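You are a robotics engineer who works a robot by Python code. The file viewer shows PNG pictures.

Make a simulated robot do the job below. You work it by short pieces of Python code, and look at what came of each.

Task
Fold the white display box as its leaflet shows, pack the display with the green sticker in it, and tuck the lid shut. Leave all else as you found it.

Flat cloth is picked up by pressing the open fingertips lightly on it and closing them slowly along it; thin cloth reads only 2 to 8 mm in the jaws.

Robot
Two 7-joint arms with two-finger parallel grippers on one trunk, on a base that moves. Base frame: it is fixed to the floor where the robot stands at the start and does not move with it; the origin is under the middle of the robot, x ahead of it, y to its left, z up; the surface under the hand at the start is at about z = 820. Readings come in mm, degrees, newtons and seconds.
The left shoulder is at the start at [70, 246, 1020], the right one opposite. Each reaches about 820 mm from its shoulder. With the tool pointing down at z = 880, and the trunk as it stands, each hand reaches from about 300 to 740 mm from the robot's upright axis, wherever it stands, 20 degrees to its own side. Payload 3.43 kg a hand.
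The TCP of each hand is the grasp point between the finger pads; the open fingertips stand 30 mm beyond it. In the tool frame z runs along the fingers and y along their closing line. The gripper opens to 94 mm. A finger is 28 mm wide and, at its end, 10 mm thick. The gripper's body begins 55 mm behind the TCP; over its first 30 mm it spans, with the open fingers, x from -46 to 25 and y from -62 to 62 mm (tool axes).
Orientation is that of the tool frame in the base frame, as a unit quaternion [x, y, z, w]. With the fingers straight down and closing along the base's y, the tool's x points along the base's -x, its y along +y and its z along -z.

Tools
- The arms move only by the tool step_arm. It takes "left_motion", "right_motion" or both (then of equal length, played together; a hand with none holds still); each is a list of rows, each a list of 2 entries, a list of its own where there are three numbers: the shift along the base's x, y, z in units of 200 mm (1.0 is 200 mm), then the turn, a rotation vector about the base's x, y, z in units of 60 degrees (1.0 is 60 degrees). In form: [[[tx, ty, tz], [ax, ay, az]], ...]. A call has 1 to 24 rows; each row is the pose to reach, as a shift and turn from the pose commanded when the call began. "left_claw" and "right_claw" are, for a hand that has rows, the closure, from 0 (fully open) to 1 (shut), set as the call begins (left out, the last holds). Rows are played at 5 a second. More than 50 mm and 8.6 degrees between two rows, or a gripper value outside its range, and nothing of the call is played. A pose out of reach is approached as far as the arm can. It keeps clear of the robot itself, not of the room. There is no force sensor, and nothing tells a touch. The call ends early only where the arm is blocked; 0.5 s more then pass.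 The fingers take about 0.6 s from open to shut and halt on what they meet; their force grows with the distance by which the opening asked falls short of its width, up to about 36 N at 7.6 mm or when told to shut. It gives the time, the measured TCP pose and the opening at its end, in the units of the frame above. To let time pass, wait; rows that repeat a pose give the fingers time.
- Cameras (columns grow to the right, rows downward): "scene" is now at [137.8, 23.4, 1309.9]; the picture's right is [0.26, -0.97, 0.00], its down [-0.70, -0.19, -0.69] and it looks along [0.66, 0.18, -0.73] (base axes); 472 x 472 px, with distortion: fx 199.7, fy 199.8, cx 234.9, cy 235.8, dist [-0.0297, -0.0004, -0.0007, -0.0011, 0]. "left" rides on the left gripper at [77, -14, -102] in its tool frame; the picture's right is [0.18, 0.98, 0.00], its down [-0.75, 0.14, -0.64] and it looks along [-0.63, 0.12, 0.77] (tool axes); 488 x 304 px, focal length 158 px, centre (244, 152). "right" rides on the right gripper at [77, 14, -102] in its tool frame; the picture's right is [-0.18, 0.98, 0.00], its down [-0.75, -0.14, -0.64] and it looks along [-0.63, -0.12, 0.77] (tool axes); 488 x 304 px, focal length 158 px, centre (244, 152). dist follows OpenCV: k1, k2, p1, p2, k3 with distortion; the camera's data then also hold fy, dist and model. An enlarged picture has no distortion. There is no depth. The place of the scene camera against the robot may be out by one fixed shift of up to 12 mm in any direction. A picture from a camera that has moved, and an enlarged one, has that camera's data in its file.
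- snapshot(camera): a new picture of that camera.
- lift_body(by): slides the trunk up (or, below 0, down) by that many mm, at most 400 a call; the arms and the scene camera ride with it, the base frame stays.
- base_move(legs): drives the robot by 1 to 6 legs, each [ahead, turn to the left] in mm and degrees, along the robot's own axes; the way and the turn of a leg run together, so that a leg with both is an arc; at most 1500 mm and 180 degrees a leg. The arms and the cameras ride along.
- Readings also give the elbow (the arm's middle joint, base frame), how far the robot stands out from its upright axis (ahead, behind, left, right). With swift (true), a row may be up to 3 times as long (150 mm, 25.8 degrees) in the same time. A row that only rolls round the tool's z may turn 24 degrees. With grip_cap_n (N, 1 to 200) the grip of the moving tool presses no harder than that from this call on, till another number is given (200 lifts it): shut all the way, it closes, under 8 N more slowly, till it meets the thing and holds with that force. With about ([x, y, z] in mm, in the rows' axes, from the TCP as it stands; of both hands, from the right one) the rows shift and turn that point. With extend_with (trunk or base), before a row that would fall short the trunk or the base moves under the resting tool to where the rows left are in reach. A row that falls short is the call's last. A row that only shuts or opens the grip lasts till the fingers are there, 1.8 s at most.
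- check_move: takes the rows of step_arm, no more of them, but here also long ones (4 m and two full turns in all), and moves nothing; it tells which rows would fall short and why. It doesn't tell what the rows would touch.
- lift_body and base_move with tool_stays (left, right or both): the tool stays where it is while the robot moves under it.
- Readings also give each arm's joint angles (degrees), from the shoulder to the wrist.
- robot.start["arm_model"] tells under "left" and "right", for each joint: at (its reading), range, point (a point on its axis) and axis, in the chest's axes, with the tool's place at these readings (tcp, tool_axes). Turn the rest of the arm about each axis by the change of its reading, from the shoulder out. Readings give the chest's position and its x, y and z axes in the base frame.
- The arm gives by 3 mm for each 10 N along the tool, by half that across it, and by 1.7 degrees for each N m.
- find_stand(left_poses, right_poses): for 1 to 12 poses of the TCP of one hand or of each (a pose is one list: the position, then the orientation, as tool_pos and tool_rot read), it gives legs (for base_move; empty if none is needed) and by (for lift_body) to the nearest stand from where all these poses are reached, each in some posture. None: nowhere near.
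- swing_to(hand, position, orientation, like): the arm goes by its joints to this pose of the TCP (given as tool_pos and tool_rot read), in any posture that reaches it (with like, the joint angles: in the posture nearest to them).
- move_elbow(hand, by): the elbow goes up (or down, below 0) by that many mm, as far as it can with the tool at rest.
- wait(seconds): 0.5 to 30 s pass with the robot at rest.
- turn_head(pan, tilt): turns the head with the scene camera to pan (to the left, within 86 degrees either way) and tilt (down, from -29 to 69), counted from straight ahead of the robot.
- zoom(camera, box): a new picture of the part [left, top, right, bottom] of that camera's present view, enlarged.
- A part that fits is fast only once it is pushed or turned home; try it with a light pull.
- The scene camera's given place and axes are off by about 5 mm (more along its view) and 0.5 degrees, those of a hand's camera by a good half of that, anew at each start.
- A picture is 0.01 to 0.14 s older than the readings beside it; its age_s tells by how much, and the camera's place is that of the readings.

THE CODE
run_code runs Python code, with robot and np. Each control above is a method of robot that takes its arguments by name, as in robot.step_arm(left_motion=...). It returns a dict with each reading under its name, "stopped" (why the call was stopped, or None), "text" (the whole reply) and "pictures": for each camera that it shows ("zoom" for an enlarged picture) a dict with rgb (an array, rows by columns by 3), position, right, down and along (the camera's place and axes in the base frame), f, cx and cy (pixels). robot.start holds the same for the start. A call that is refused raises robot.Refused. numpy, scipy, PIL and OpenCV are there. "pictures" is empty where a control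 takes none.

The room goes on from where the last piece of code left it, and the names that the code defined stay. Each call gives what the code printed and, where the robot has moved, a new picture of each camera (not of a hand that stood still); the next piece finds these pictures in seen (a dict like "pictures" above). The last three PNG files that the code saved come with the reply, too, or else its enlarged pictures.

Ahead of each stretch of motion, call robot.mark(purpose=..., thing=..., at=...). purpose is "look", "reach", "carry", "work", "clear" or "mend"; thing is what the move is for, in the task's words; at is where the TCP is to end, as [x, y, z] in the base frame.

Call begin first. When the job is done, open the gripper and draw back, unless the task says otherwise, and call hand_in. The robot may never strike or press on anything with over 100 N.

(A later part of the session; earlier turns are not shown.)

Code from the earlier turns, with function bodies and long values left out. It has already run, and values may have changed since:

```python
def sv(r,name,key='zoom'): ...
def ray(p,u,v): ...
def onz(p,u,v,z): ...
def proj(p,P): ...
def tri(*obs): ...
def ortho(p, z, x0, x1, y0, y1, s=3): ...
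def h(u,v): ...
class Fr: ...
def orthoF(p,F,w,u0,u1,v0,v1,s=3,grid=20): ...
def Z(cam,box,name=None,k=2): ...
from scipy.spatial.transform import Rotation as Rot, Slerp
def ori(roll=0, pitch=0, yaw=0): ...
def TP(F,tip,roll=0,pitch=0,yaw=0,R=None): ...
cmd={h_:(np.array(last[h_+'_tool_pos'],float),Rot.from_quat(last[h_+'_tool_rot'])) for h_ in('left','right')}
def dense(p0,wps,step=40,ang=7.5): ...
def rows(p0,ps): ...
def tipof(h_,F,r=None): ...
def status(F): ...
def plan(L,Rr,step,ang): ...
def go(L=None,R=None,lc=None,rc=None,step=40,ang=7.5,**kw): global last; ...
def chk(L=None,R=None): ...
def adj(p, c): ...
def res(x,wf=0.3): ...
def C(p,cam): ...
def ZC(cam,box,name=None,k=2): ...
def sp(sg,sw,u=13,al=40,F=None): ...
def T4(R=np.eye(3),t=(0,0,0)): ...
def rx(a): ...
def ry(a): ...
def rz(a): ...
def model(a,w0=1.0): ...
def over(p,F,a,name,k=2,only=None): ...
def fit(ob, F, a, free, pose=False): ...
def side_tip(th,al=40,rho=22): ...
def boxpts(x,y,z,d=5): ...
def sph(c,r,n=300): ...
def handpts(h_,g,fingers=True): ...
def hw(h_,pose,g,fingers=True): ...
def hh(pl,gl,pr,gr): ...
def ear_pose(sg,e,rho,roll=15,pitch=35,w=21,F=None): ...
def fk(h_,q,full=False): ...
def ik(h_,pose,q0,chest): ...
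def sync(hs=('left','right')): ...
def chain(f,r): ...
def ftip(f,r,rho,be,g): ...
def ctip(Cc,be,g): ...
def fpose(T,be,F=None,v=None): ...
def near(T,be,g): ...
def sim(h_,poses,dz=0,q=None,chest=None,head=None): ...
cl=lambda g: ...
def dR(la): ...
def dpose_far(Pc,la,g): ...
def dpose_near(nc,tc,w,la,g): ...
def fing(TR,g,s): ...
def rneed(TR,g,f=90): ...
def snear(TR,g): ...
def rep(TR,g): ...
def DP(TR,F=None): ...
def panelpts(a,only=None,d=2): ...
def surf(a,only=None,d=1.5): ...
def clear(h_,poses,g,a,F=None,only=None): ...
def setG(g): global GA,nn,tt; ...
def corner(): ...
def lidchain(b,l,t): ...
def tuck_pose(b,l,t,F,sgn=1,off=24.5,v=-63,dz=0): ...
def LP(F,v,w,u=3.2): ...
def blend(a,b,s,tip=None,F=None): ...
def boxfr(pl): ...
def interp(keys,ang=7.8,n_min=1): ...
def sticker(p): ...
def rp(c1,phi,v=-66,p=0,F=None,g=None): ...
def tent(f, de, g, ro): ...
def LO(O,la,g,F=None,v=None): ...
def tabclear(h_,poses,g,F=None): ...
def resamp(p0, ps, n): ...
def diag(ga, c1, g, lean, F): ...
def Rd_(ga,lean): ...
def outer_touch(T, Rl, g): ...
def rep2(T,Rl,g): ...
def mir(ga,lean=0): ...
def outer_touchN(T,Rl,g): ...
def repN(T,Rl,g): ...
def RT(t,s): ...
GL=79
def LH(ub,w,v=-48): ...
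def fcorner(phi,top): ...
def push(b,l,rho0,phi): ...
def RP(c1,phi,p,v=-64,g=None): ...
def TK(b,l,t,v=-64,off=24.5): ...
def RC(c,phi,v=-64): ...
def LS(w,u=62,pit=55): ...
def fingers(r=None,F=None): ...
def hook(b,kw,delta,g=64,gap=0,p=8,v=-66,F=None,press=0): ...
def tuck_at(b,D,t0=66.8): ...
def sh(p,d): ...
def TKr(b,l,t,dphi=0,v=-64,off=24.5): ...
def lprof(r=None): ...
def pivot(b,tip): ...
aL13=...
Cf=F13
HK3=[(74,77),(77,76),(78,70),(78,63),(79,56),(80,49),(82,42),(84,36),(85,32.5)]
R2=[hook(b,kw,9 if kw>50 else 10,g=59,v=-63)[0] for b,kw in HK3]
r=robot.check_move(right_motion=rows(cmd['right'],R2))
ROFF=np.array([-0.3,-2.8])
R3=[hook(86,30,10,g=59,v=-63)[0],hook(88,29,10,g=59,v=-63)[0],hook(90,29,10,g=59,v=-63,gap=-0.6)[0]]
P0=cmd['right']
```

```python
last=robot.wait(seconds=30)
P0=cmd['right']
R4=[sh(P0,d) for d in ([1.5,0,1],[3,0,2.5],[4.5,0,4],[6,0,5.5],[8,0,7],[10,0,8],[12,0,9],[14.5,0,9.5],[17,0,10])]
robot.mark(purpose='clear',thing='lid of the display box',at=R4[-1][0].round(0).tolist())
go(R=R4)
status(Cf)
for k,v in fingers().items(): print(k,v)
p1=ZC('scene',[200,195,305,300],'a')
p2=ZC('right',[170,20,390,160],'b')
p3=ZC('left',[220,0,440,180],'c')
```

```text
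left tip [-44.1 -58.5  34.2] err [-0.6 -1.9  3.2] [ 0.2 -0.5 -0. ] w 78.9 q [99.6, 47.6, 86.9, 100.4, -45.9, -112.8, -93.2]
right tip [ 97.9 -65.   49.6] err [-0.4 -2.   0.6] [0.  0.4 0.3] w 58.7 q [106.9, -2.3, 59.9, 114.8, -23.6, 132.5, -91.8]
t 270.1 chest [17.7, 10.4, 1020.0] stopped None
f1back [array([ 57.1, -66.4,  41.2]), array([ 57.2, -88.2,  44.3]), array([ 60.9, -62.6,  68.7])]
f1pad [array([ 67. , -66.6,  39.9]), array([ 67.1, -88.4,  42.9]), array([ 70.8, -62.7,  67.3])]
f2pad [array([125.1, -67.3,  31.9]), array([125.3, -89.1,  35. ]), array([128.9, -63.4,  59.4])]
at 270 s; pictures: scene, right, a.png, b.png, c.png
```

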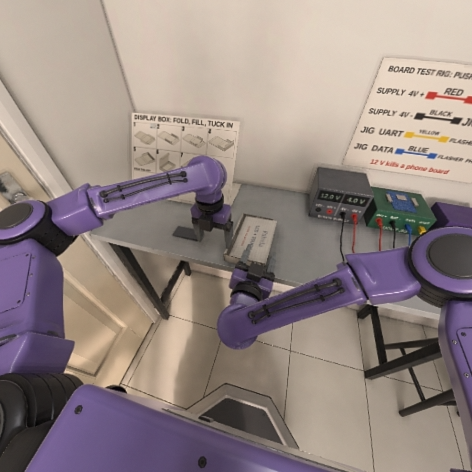

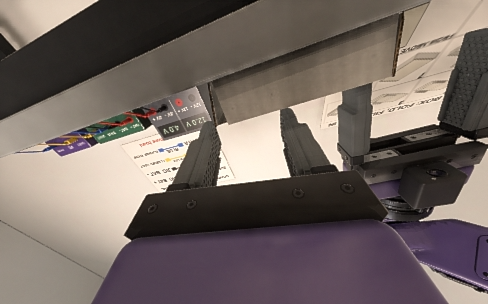

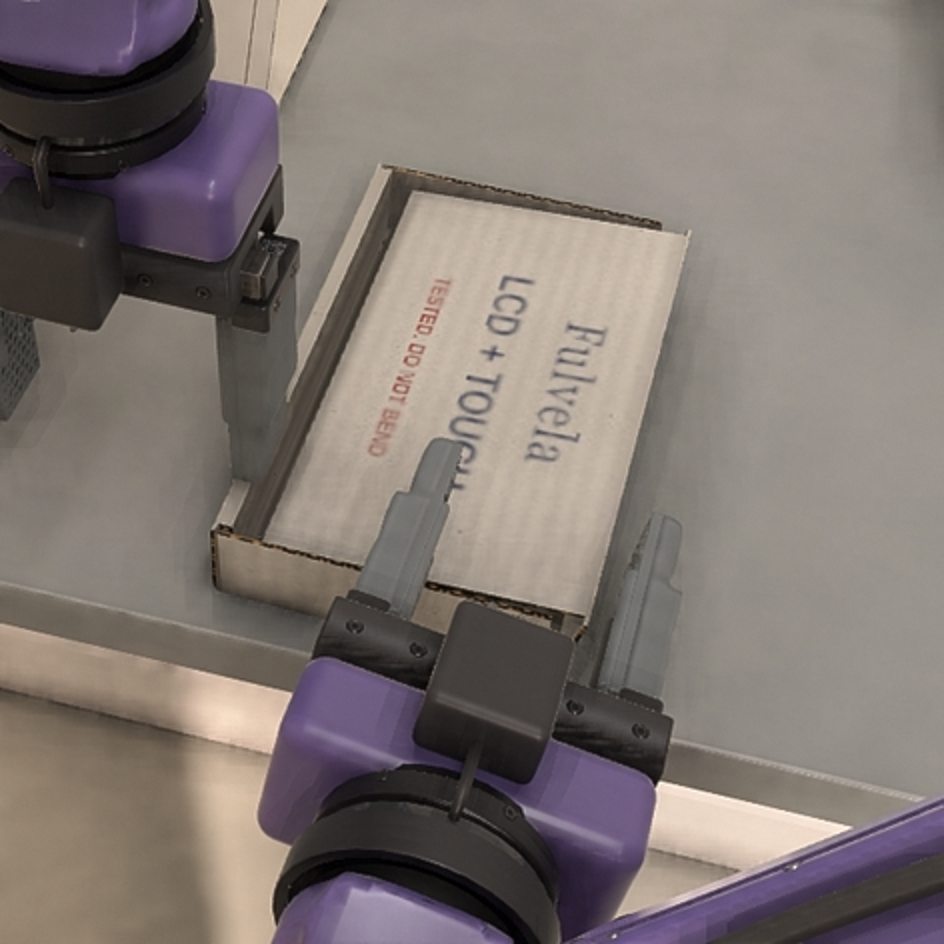

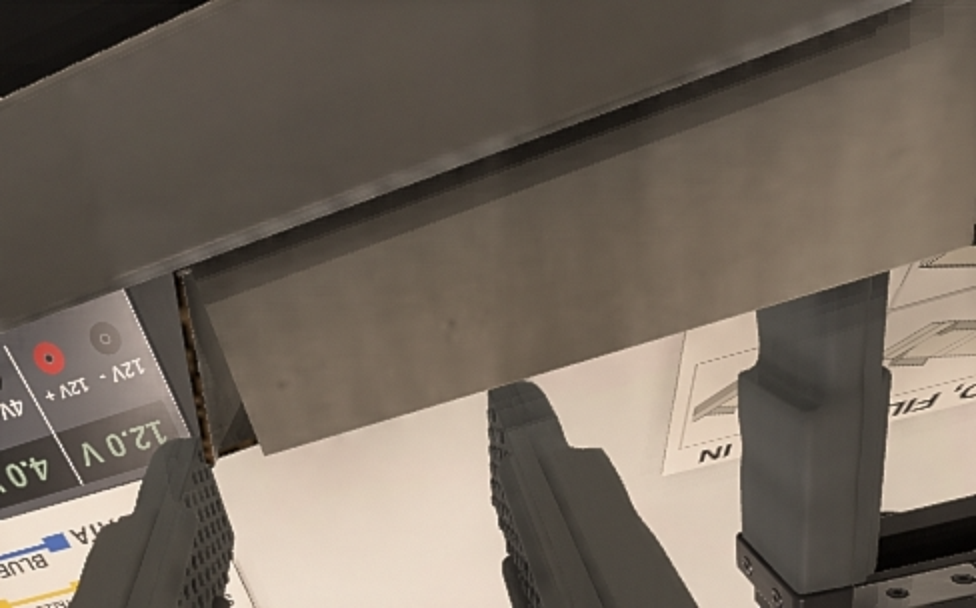

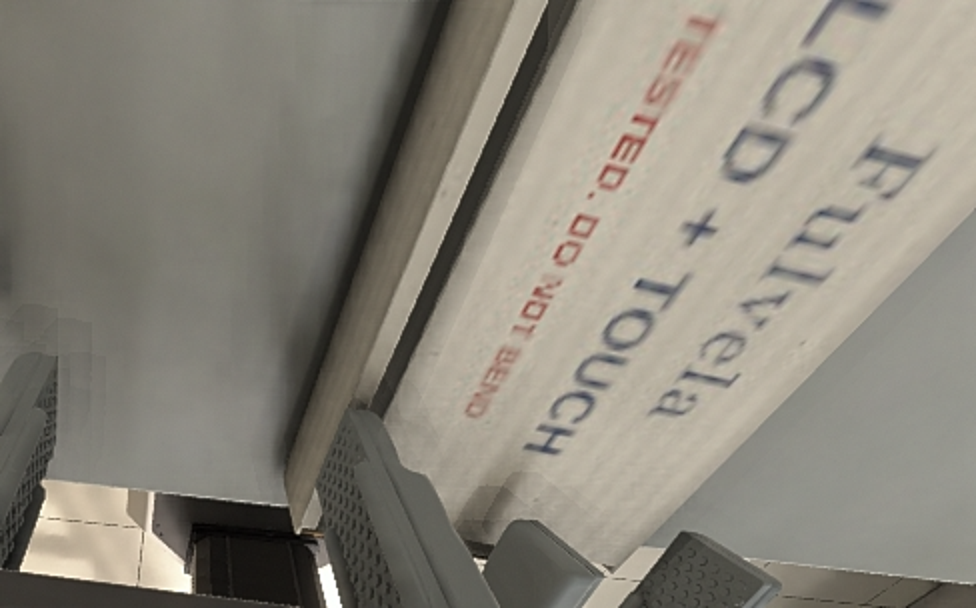

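```python
aL14,F14=fit([(p1,'lid',2,(413,191)),(p1,'back',2,(691,230)),(p1,'lid',1,(262,541)),(p1,'lid',0,(585,616)),(p1,'sideR',2,(552,613)),(p1,'sideL',2,(661,222)),(p1,'front',1,(211,527)),(p1,'front',0,(217,586)),(p1,'front',2,(382,165))],Cf,{**aL13,'b':76,'l':106,'t':70},['b','l'],pose=True)
H,Kc,dl,dt=lidchain(aL14['b'],aL14['l'],70); print('H',H.round(1),'Kc',Kc.round(1))
pr0=ZC('right',[195,65,255,135],'a')
last=robot.wait(seconds=10)
p1b=ZC('scene',[200,195,305,300],'b')
pr1=ZC('right',[195,65,255,135],'c')
```

```text
{'b': 74.4, 'l': 109.1, 'du': -2.1, 'dv': 0.4, 'dth': 0.2} res mm [0.5, -0.7, -0.0, -0.8, -0.7, 0.9, 0.5, 0.0, 0.1, 1.2, 1.5, -0.4, -0.6, -0.2, -0.3, 1.0, -1.0, -2.2]
H [120.4  32.4] Kc [14.6 25.8]
at 280 s; pictures: scene, a.png, b.png, c.png
```

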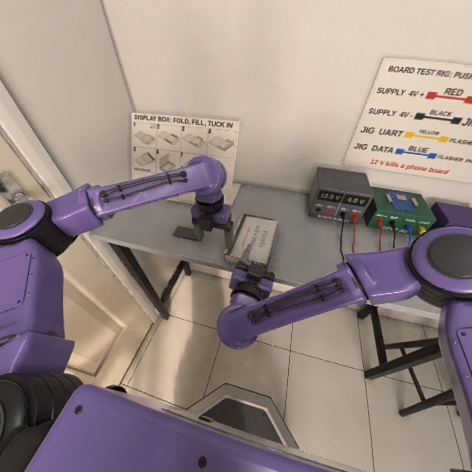

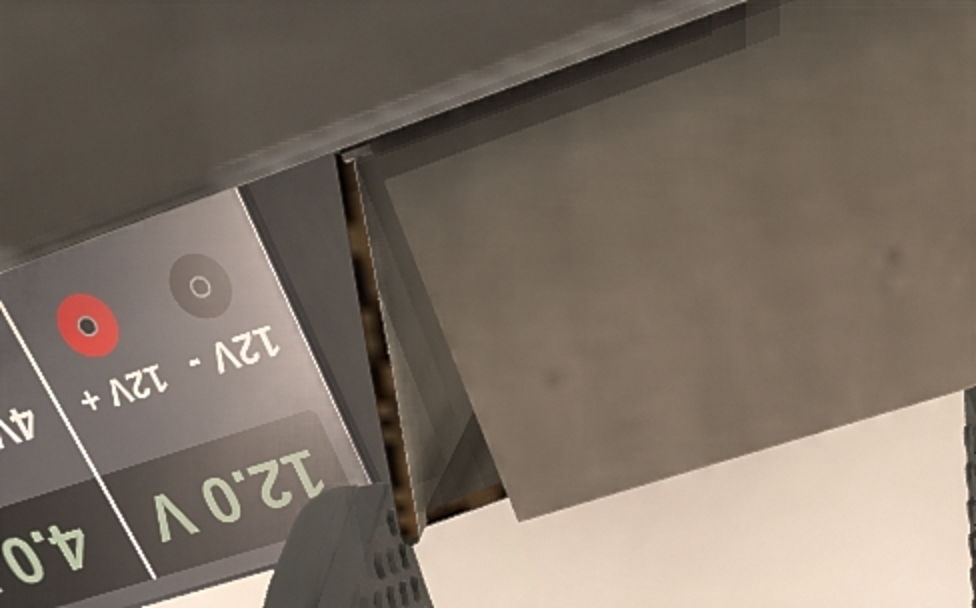

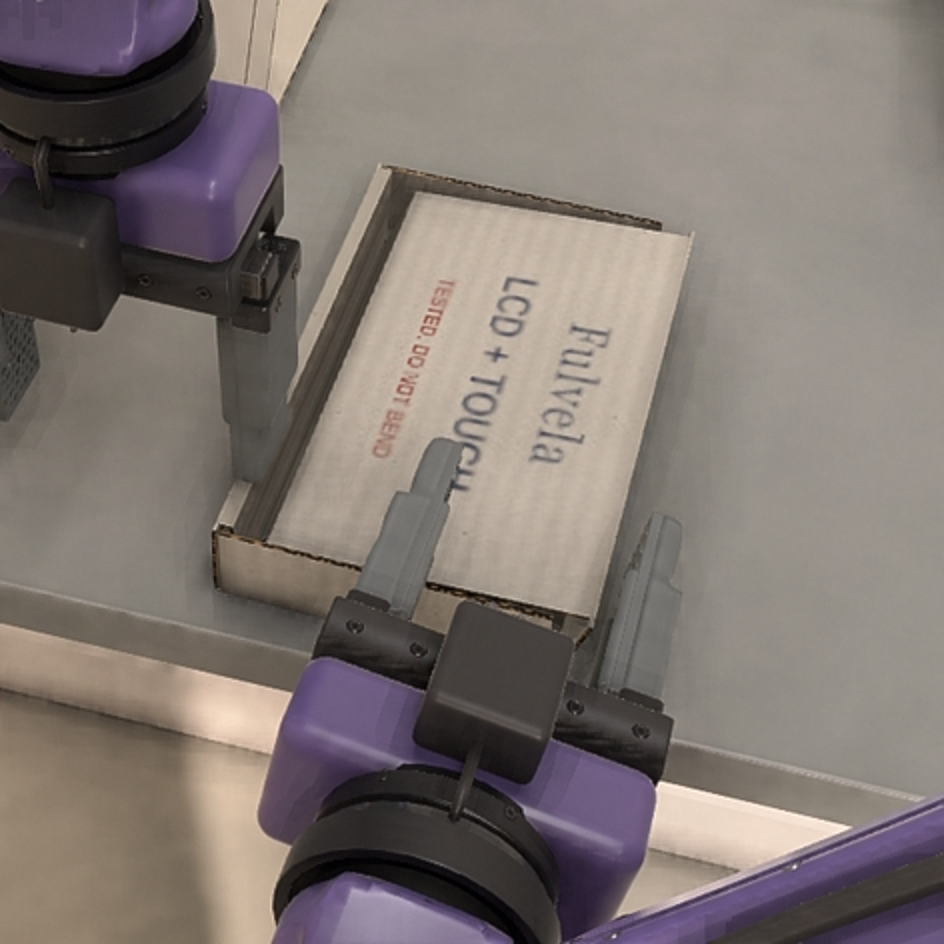

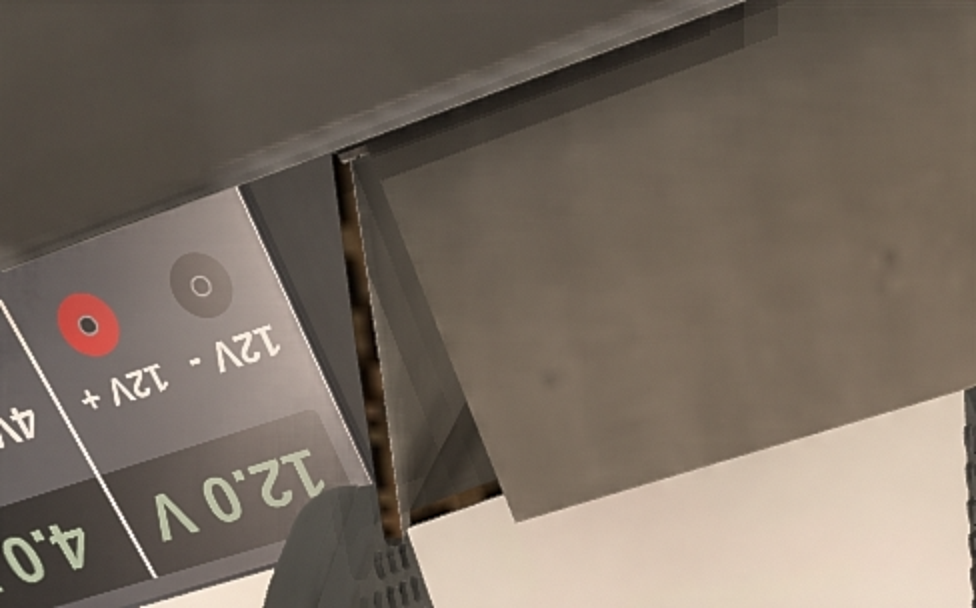

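```python
Cf=F14
def CP(P,phi,p=32,v=-60,off=None):
    # closed right fingers; P: (u,w) of the lower tip corner on the -u side
    off=ROFF if off is None else off
    f=np.radians(phi); y2=np.array([np.cos(f),0,np.sin(f)]); x=np.array([np.sin(f),0,-np.cos(f)]); z=np.array([0,1.,0])
    Rl=rx(-p)@np.stack([x,np.cross(z,x),z],1)
    return TP(Cf,np.array([P[0]+off[0],v,P[1]+off[1]])-14*Rl[:,0]+10*(rx(-p)@y2),R=Rl)
def corner(r=None):
    r=r or last; Rm=Rot.from_quat(r['right_tool_rot']).as_matrix(); s=np.sign((Cf.R.T@Rm[:,1])[0])
    return Cf.l(np.array(r['right_tool_pos'])+Rm@np.array([14,-s*(r['right_gripper_width']/2+10),30])).round(1)
ROFF=np.array([0.,-1.5])
aS={**aL14,'b':73,'l':110.5,'t':64}
H0=lidchain(73,0,0)[0]; print(H0)
Pa0=sh(cmd['right'],[3,0,9])
OP=[CP(H0+[-15,9],4,p=24),CP(H0+[-13,4.2],8),CP(H0+[-7,0.7],8),CP(H0+[-2,-2.2],8),CP(H0+[3,-5.1],8),CP(H0+[8,-8.2],8)]
ps=dense(cmd['right'],[Pa0]+OP,40,8.4); print(len(ps))
print(clear('right',ps,0,aS,Cf),clear('right',ps,0,aS,Cf,only=['side']),[hh(cmd['left'],GL,p,0) for p in ps])
chk(None,ps)
PU=[CP([111.5+26*np.cos(np.radians(b))+.75,0.6+26*np.sin(np.radians(b))],-15) for b in (70,90,110,133)]
print(clear('right',PU,0,aS,Cf,only=['side']),[hh(cmd['left'],GL,p,0) for p in PU])
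chk(None,PU)
```

```text
[121.14826626  32.15805695]
10
[11.0, 10.0, 9.0, 8.0, 6.0, 3.0, 0.0, 0.0, 2.0, 4.0] [14.0, 16.0, 19.0, 20.0, 20.0, 19.0, 16.0, 14.0, 14.0, 16.0] [np.float64(75.0), np.float64(70.0), np.float64(66.0), np.float64(63.0), np.float64(60.0), np.float64(57.0), np.float64(63.0), np.float64(68.0), np.float64(73.0), np.float64(78.0)]
every row is in reach
[13.0, 12.0, 8.0, 2.0] [np.float64(80.0), np.float64(71.0), np.float64(63.0), np.float64(56.0)]
every row is in reach
at 280 s; pictures: scene
```

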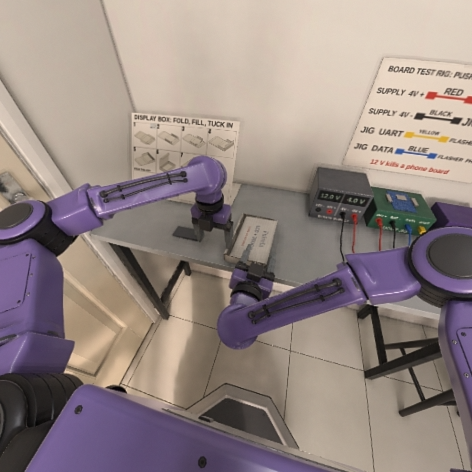

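```python
robot.mark(purpose='mend',thing='lid of the display box',at=OP[-1][0].round(0).tolist())
go(R=ps[:1]); go(R=ps[1:],rc=1.0,ang=8.5)
status(Cf); print(corner())
p1=ZC('scene',[205,180,335,310],'a')
p2=ZC('right',[100,0,440,300],'b')
```

```text
left tip [-41.9 -59.   34.3] err [-0.3 -2.   3.3] [ 0.2 -0.5 -0. ] w 79.0 q [98.4, 47.6, 88.2, 100.4, -46.1, -113.7, -92.7]
right tip [137.2 -52.2  38.2] err [ 0.2 -0.3  2.8] [0.  0.4 0.2] w 0.1 q [101.1, 16.5, 74.1, 119.5, 0.3, 113.3, -113.9]
t 283.2 chest [17.6, 10.3, 1020.2] stopped None
[129.1 -60.3  25.3]
at 283 s; pictures: scene, right, a.png, b.png
```

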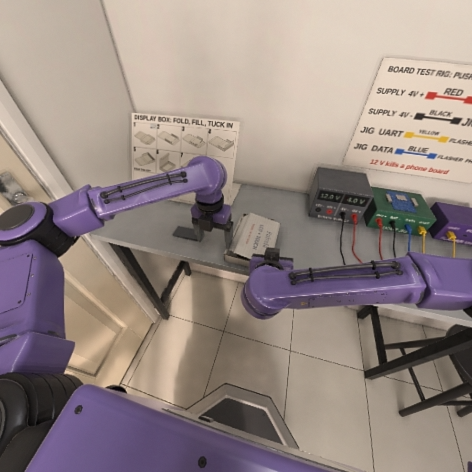

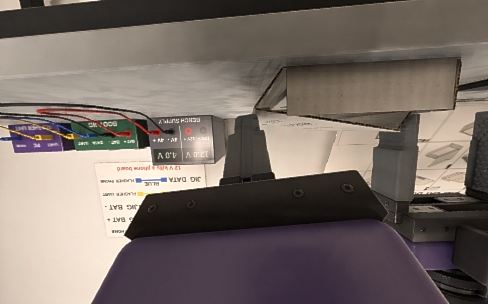

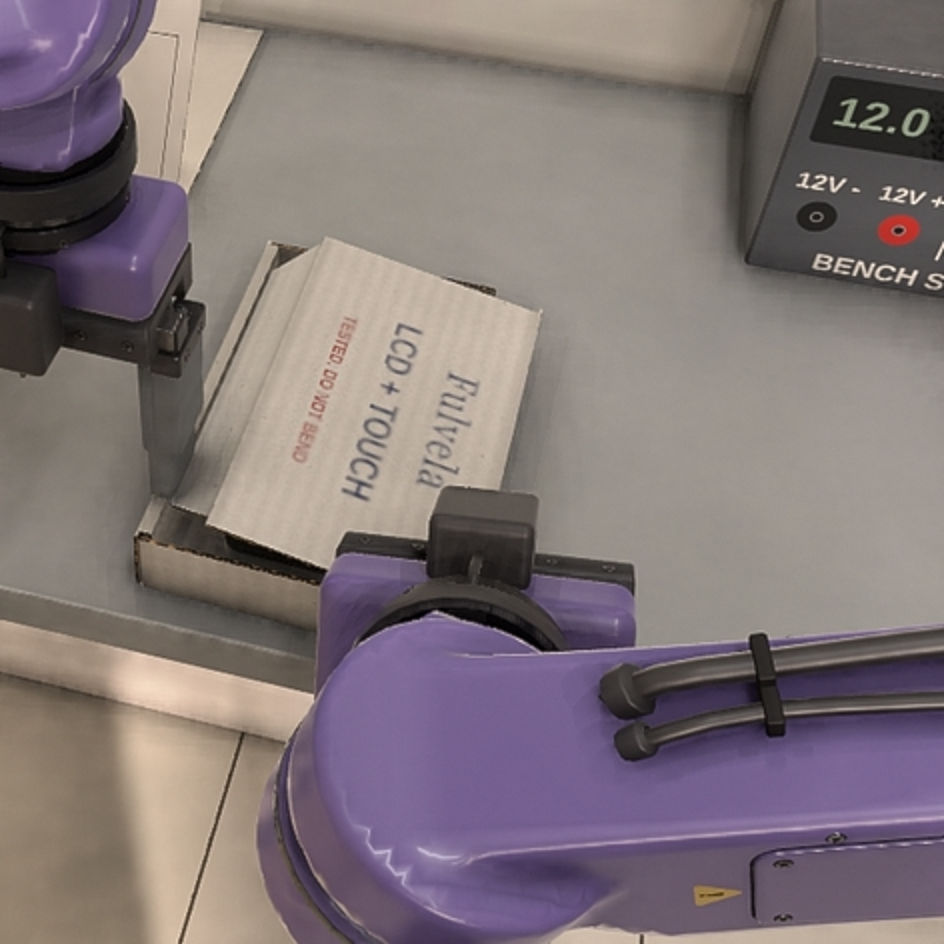

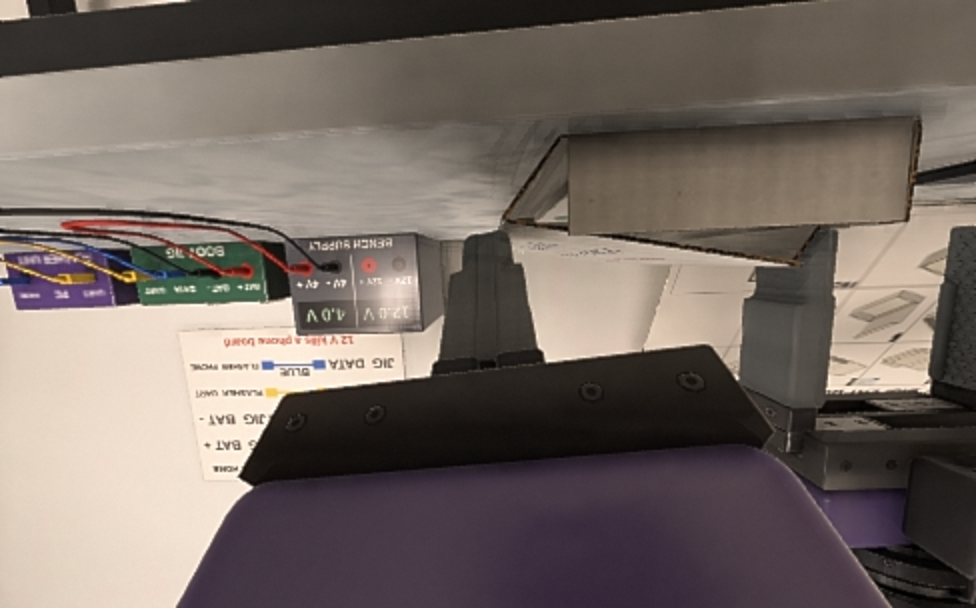

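```python
aL15,_=fit([(p1,'lid',2,(325,237)),(p1,'back',2,(543,310)),(p1,'lid',1,(206,524)),(p1,'tuck',1,(173,505)),(p1,'tuck',2,(276,267))],Cf,{**aL14,'b':52,'l':115,'t':50},['b','l','t'])
H,Kc,dl,dt=lidchain(aL15['b'],aL15['l'],aL15['t']); print('H',H.round(1),'Kc',Kc.round(1),'tip',(Kc+25.5*dt).round(1))
OP2=[CP([131.5,21],8),CP([134,17.5],8)]
go(R=OP2)
status(Cf); print(corner())
p1=ZC('scene',[205,180,335,310],'a')
p2=ZC('right',[200,20,440,170],'b')
```

```text
{'b': 49.5, 'l': 119.1, 't': 46.2} res mm [1.5, -1.0, 0.4, -0.3, 0.2, -0.3, -1.2, -0.5, -0.6, 1.8]
H [132.9  25.7] Kc [29.  46.6] tip [ 8.1 32. ]
left tip [-42.3 -59.3  33.1] err [-0.5 -2.4  2.1] [ 0.2 -0.  -0. ] w 78.6 q [98.4, 47.6, 88.2, 100.4, -46.1, -113.8, -92.7]
right tip [144.2 -53.9  32.2] err [ 2.2 -2.   3.2] [ 0.2  0.2 -0.2] w 0.1 q [100.9, 17.3, 73.0, 120.2, -0.5, 113.1, -113.1]
t 284.2 chest [17.3, 9.3, 1019.3] stopped None
[136.1 -61.9  19.2]
at 285 s; pictures: scene, right, a.png, b.png
```

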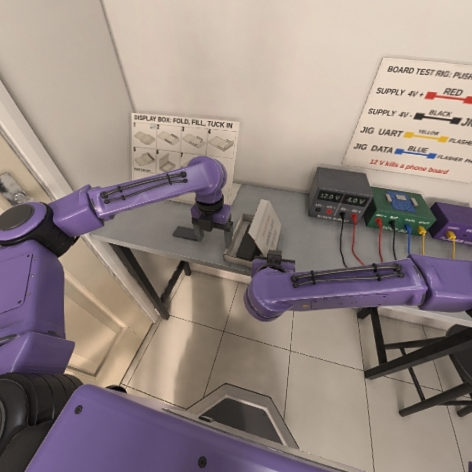

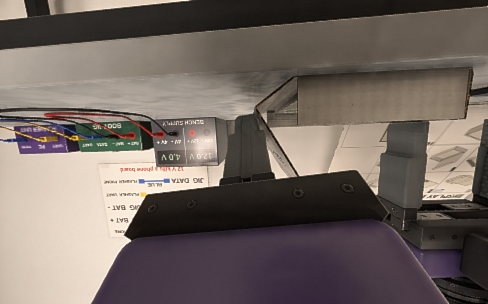

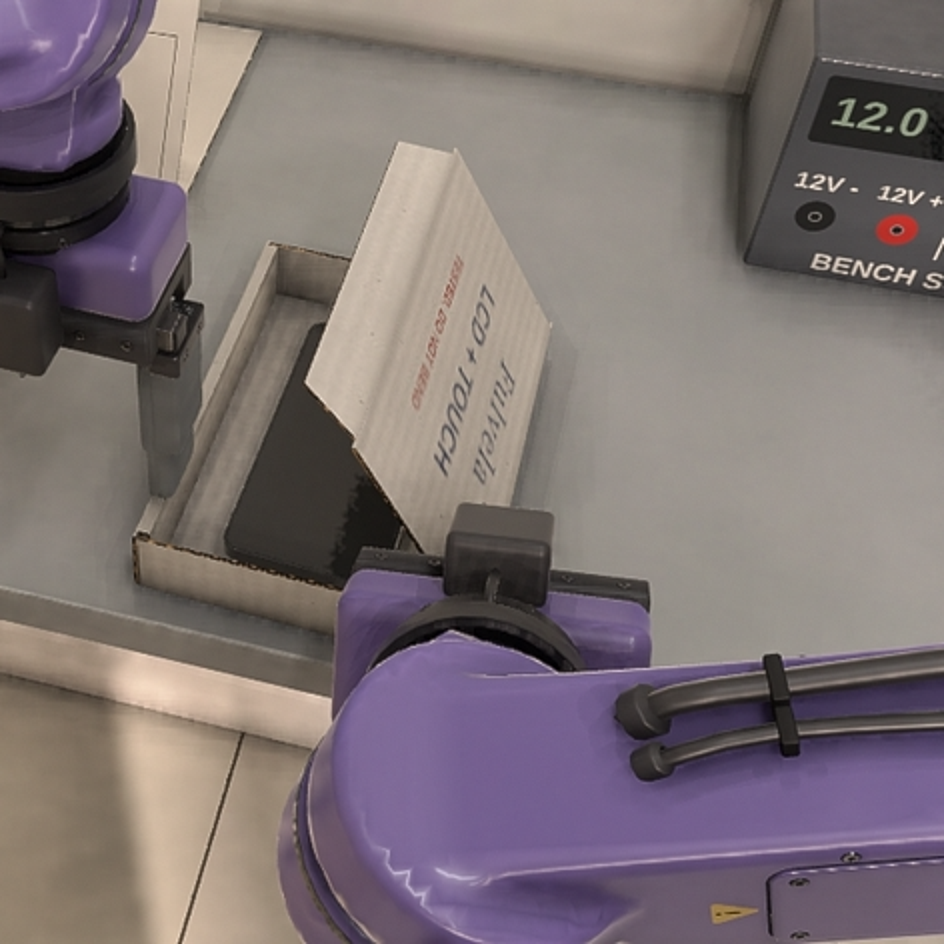

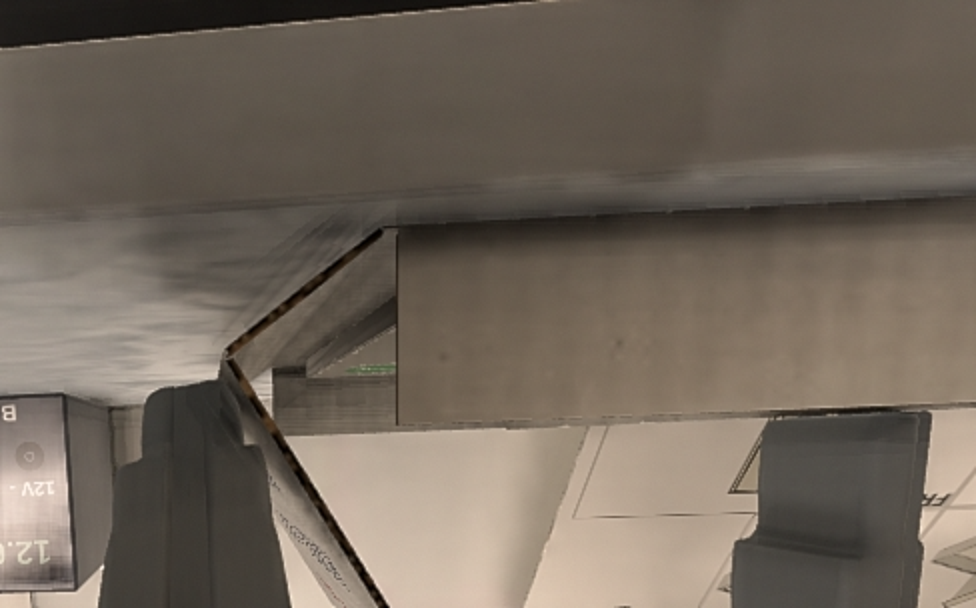

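```python
ROFF=np.array([-1.0,-2.2])
def BW(b,s=26,extra=0):
    d=np.array([np.cos(np.radians(b)),np.sin(np.radians(b))]); n=np.array([d[1],-d[0]])
    return np.array([111.5,0.6])+s*d+(0.75-extra)*n
PU=[CP([143,22.5],0,p=33,v=-58),CP([140,21.5],-8,p=35,v=-56),CP([131,21.5],-15,p=36,v=-55),CP([122,24],-15,p=36,v=-55),CP(BW(80),-15,p=36,v=-55),CP(BW(87),-15,p=36,v=-55),CP(BW(92),-15,p=36,v=-55)]
PL=cmd['left']
robot.mark(purpose='work',thing='back wall of the display box',at=PU[-1][0].round(0).tolist())
go(L=[sh(PL,[0,0,-2]),sh(PL,[0,0,-4.5])],R=PU,ang=8.5)
status(Cf); print(corner())
p1=ZC('scene',[205,180,335,310],'a')
p2=ZC('right',[200,20,440,170],'b')
p3=ZC('left',[220,0,488,200],'c')
```

```text
left tip [-42.  -60.1  32.7] err [-0.6 -3.3  6.2] [ 0.4 -1.  -0. ] w 78.2 q [98.2, 47.9, 88.4, 100.5, -46.2, -113.2, -93.1]
right tip [124.9 -51.6  33.4] err [ 1.2 -2.9  0.3] [-0.4  0.2 -0.5] w 0.1 q [94.4, 16.1, 81.0, 115.7, -0.3, 116.1, -98.9]
t 286.3 chest [17.3, 10.5, 1019.5] stopped None
[111.5 -57.9  24.7]
at 286 s; pictures: scene, right, a.png, b.png, c.png
```

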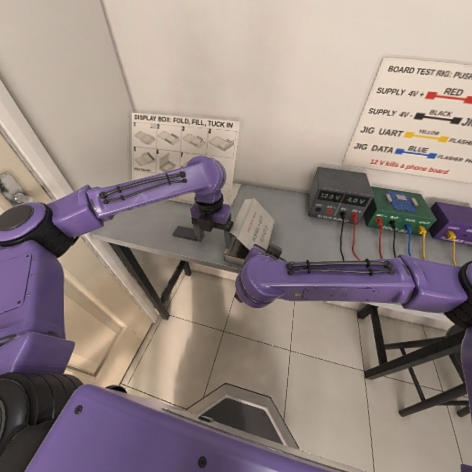

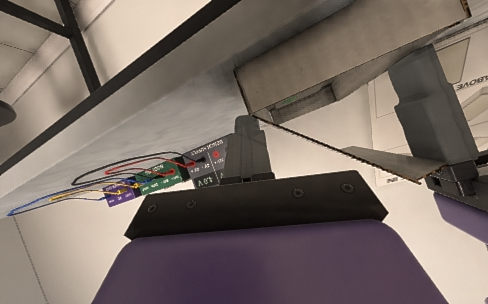

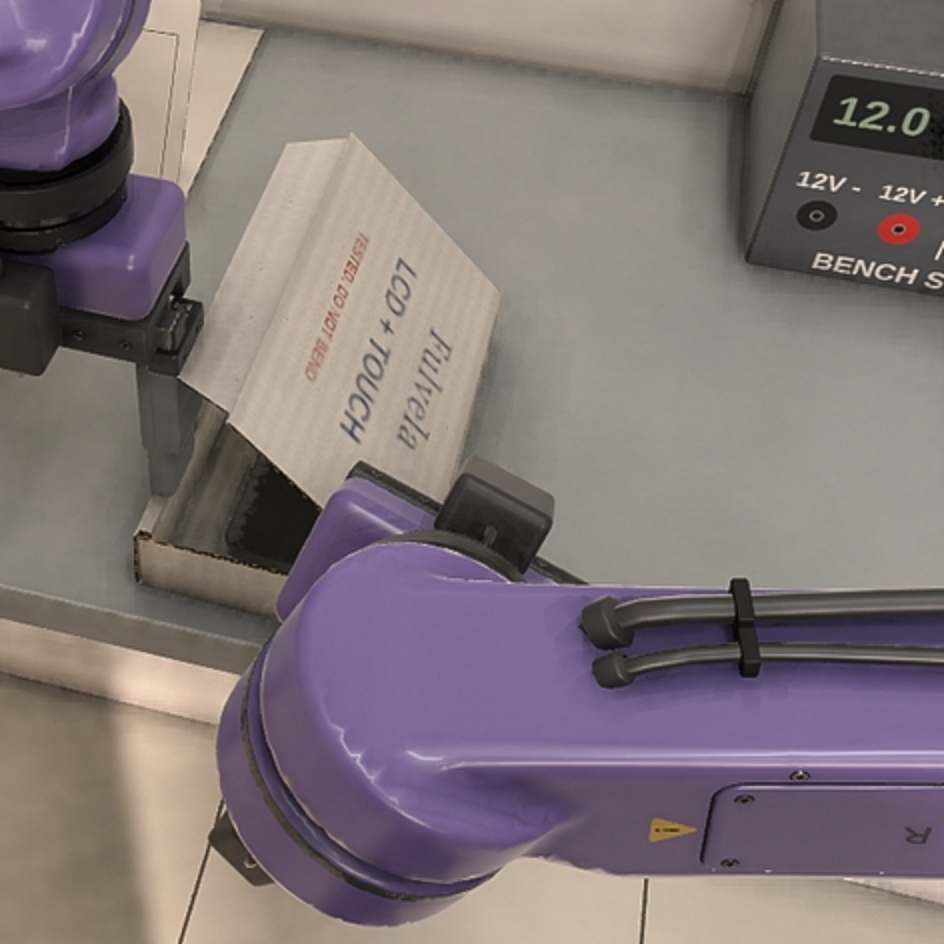

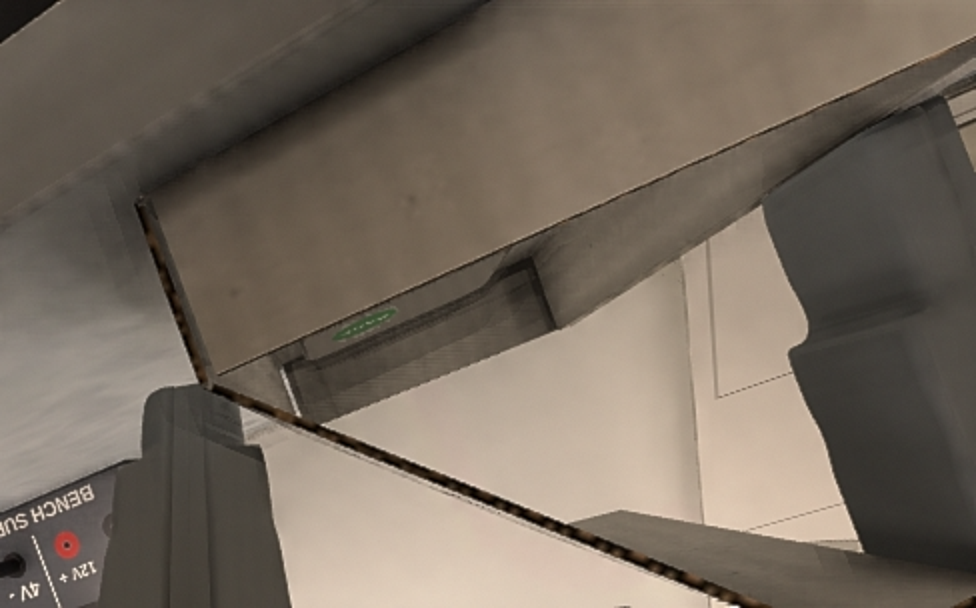

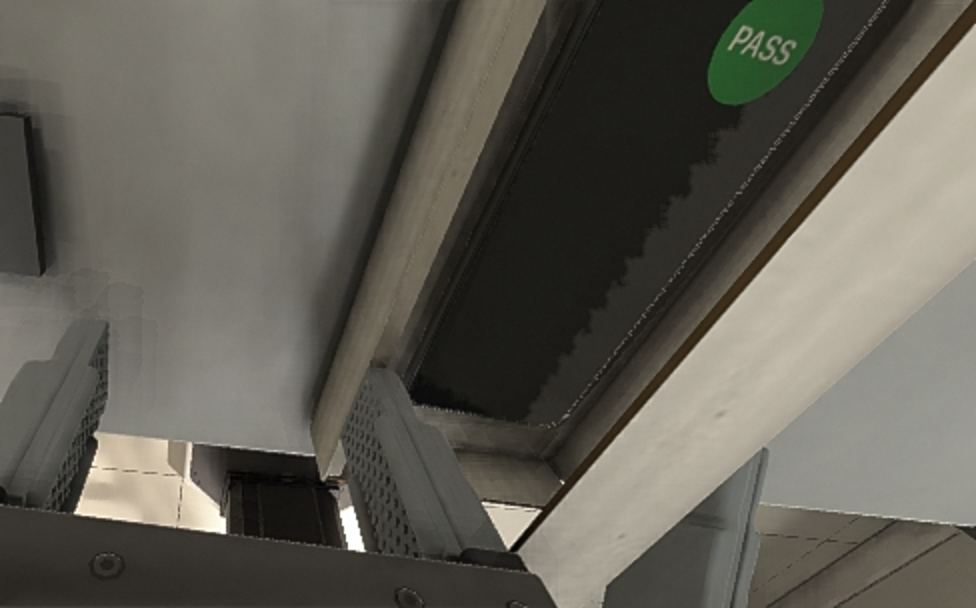

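```python
pz0=ZC('right',[222,55,282,125],'c')
PU=[CP(BW(96),-15,p=36,v=-55),CP(BW(99.5),-15,p=36,v=-55)]
go(R=PU)
status(Cf); print(corner())
p1=ZC('scene',[205,180,335,310],'a')
pz1=ZC('right',[222,55,282,125],'b')
```

```text
left tip [-41.8 -60.2  32.8] err [-0.4 -3.3  6.3] [ 0.4 -0.8 -0. ] w 78.4 q [98.2, 47.9, 88.4, 100.5, -46.2, -113.2, -93.1]
right tip [124.4 -51.3  34. ] err [ 4.1 -2.6  1.2] [-0.4  0.2 -0.3] w 0.1 q [94.5, 15.5, 81.0, 115.2, -0.2, 116.2, -98.9]
t 286.9 chest [17.3, 10.0, 1019.6] stopped None
[111.  -57.7  25.3]
at 287 s; pictures: scene, c.png, a.png, b.png
```

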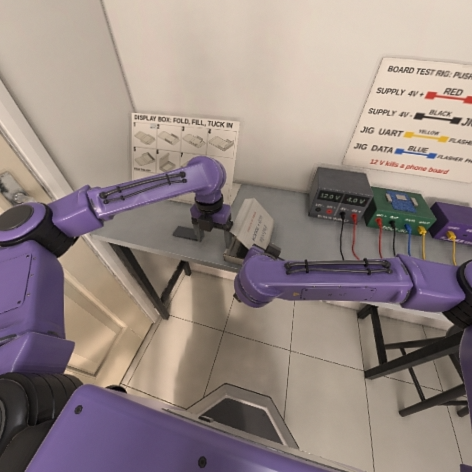

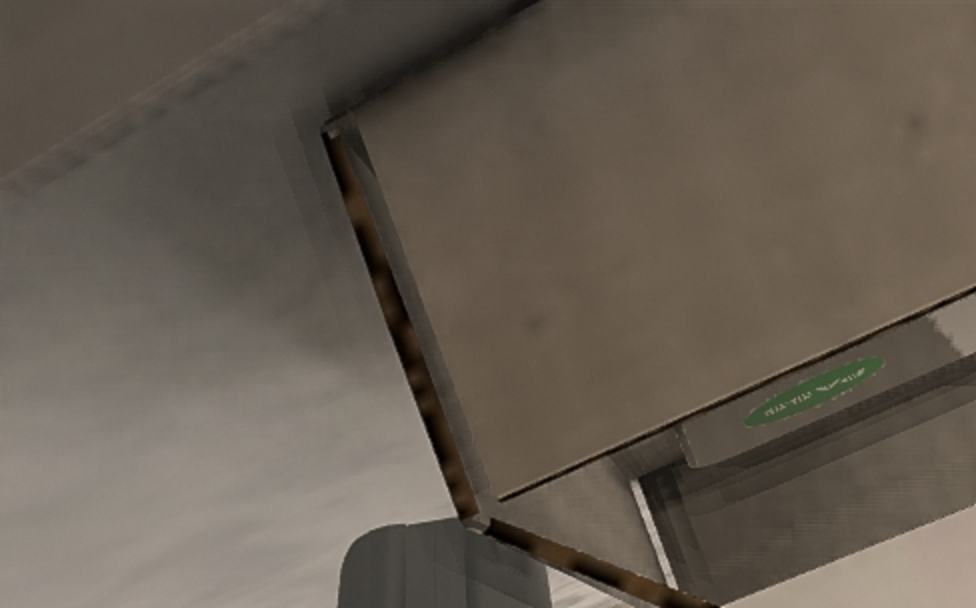

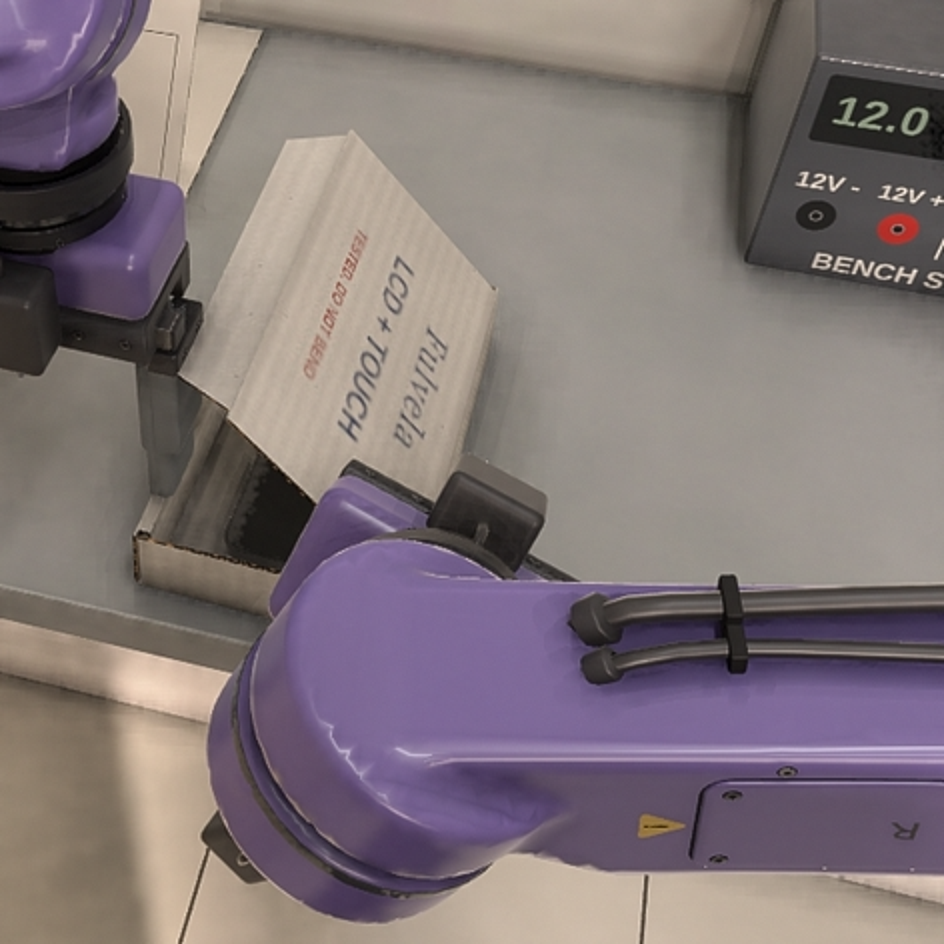

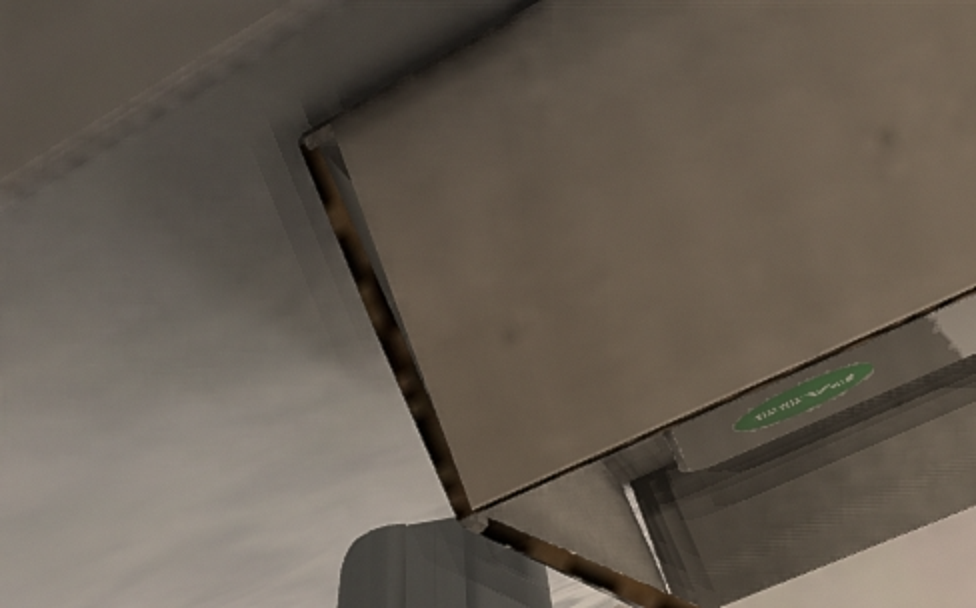

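```python
PU=[CP(BW(102),-15,p=36,v=-55),CP(BW(105),-15,p=36,v=-55)]
go(R=PU)
status(Cf); print(corner())
p1=ZC('scene',[205,180,335,310],'a')
pz2=ZC('right',[222,55,282,125],'b')
```

```text
left tip [-41.8 -60.1  32.9] err [-0.3 -3.2  6.4] [ 0.4 -0.7 -0. ] w 78.1 q [98.2, 47.9, 88.4, 100.5, -46.2, -113.3, -93.1]
right tip [122.7 -50.3  34.7] err [ 4.7 -1.6  2.3] [-0.4  0.1 -0.5] w 0.1 q [94.6, 15.1, 80.8, 114.8, -0.1, 116.5, -98.9]
t 287.4 chest [16.5, 9.2, 1018.7] stopped None
[109.3 -56.7  25.9]
at 287 s; pictures: scene, a.png, b.png
```

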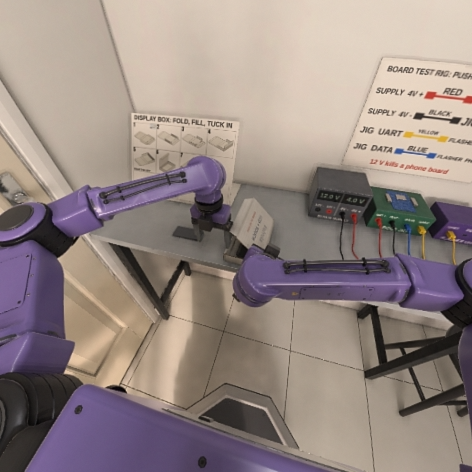

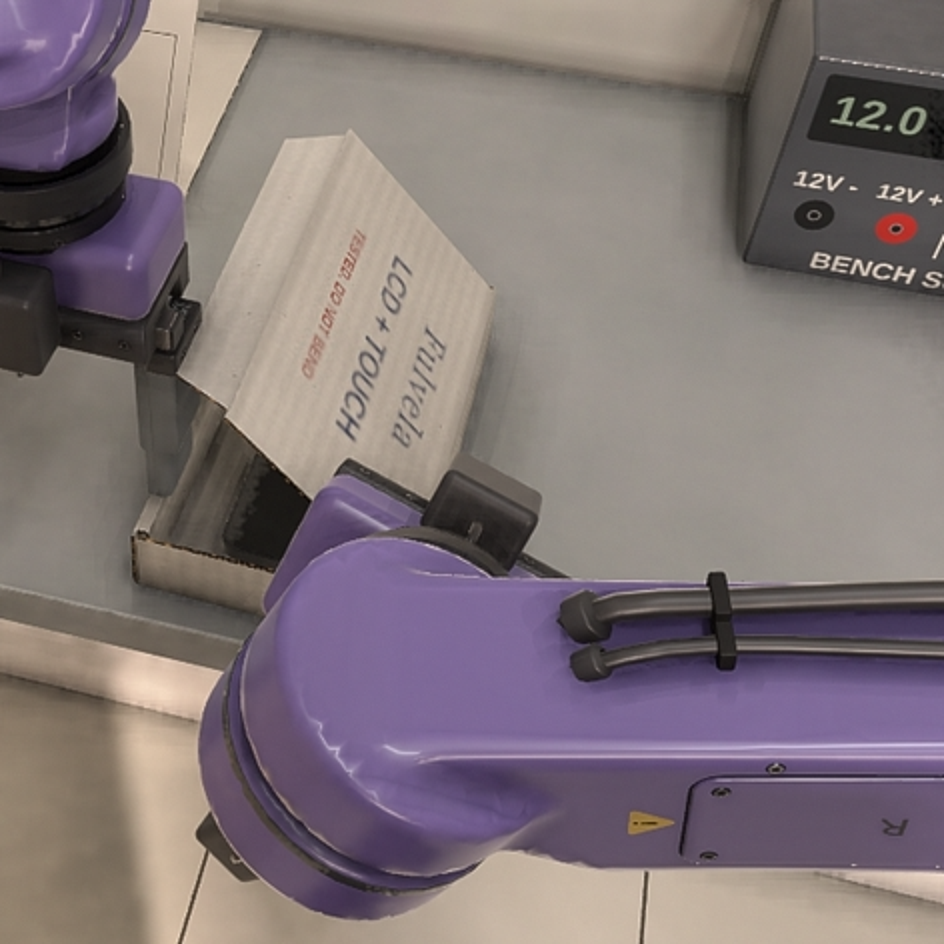

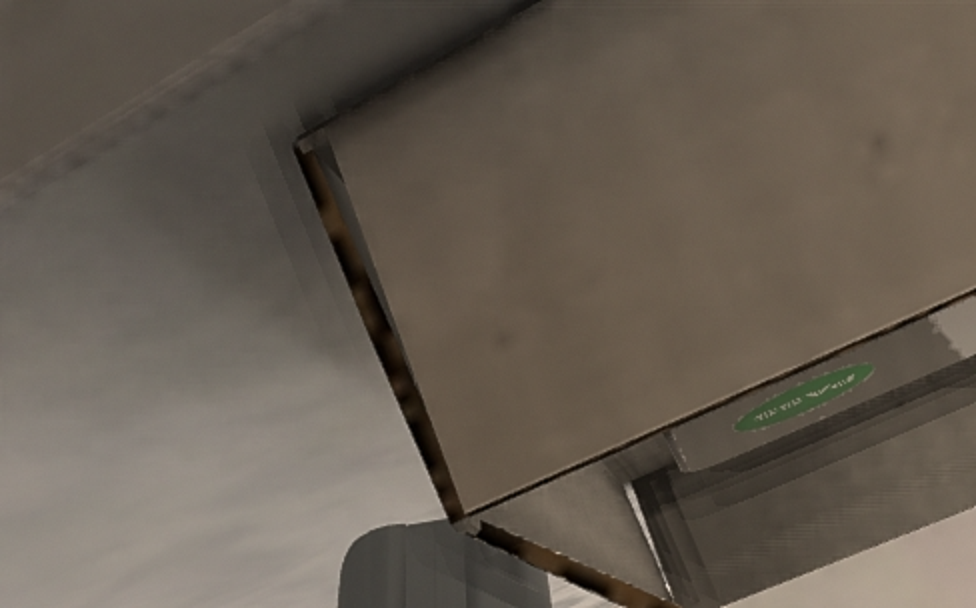

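```python
robot.mark(purpose='work',thing='back wall of the display box',at=cmd['right'][0].round(0).tolist())
go(R=[CP(BW(100),-15,p=36,v=-55)])
last=robot.wait(seconds=12)
status(Cf); print(corner())
p1=ZC('scene',[205,180,335,310],'a')
pz2=ZC('right',[222,55,282,125],'b')
p2=ZC('right',[220,0,488,220],'c')
```

```text
left tip [-41.1 -58.7  31.1] err [ 0.3 -1.8  4.6] [ 0.4 -0.7 -0. ] w 78.0 q [98.3, 47.9, 88.3, 100.5, -46.2, -113.4, -93.1]
right tip [121.2 -50.7  35.2] err [ 1.1 -2.   2.4] [-0.4  0.1 -0.4] w 0.1 q [94.6, 15.2, 80.9, 114.9, -0.1, 116.3, -98.8]
t 299.9 chest [16.7, 11.6, 1019.6] stopped None
[107.8 -57.   26.4]
at 300 s; pictures: scene, a.png, b.png, c.png
```

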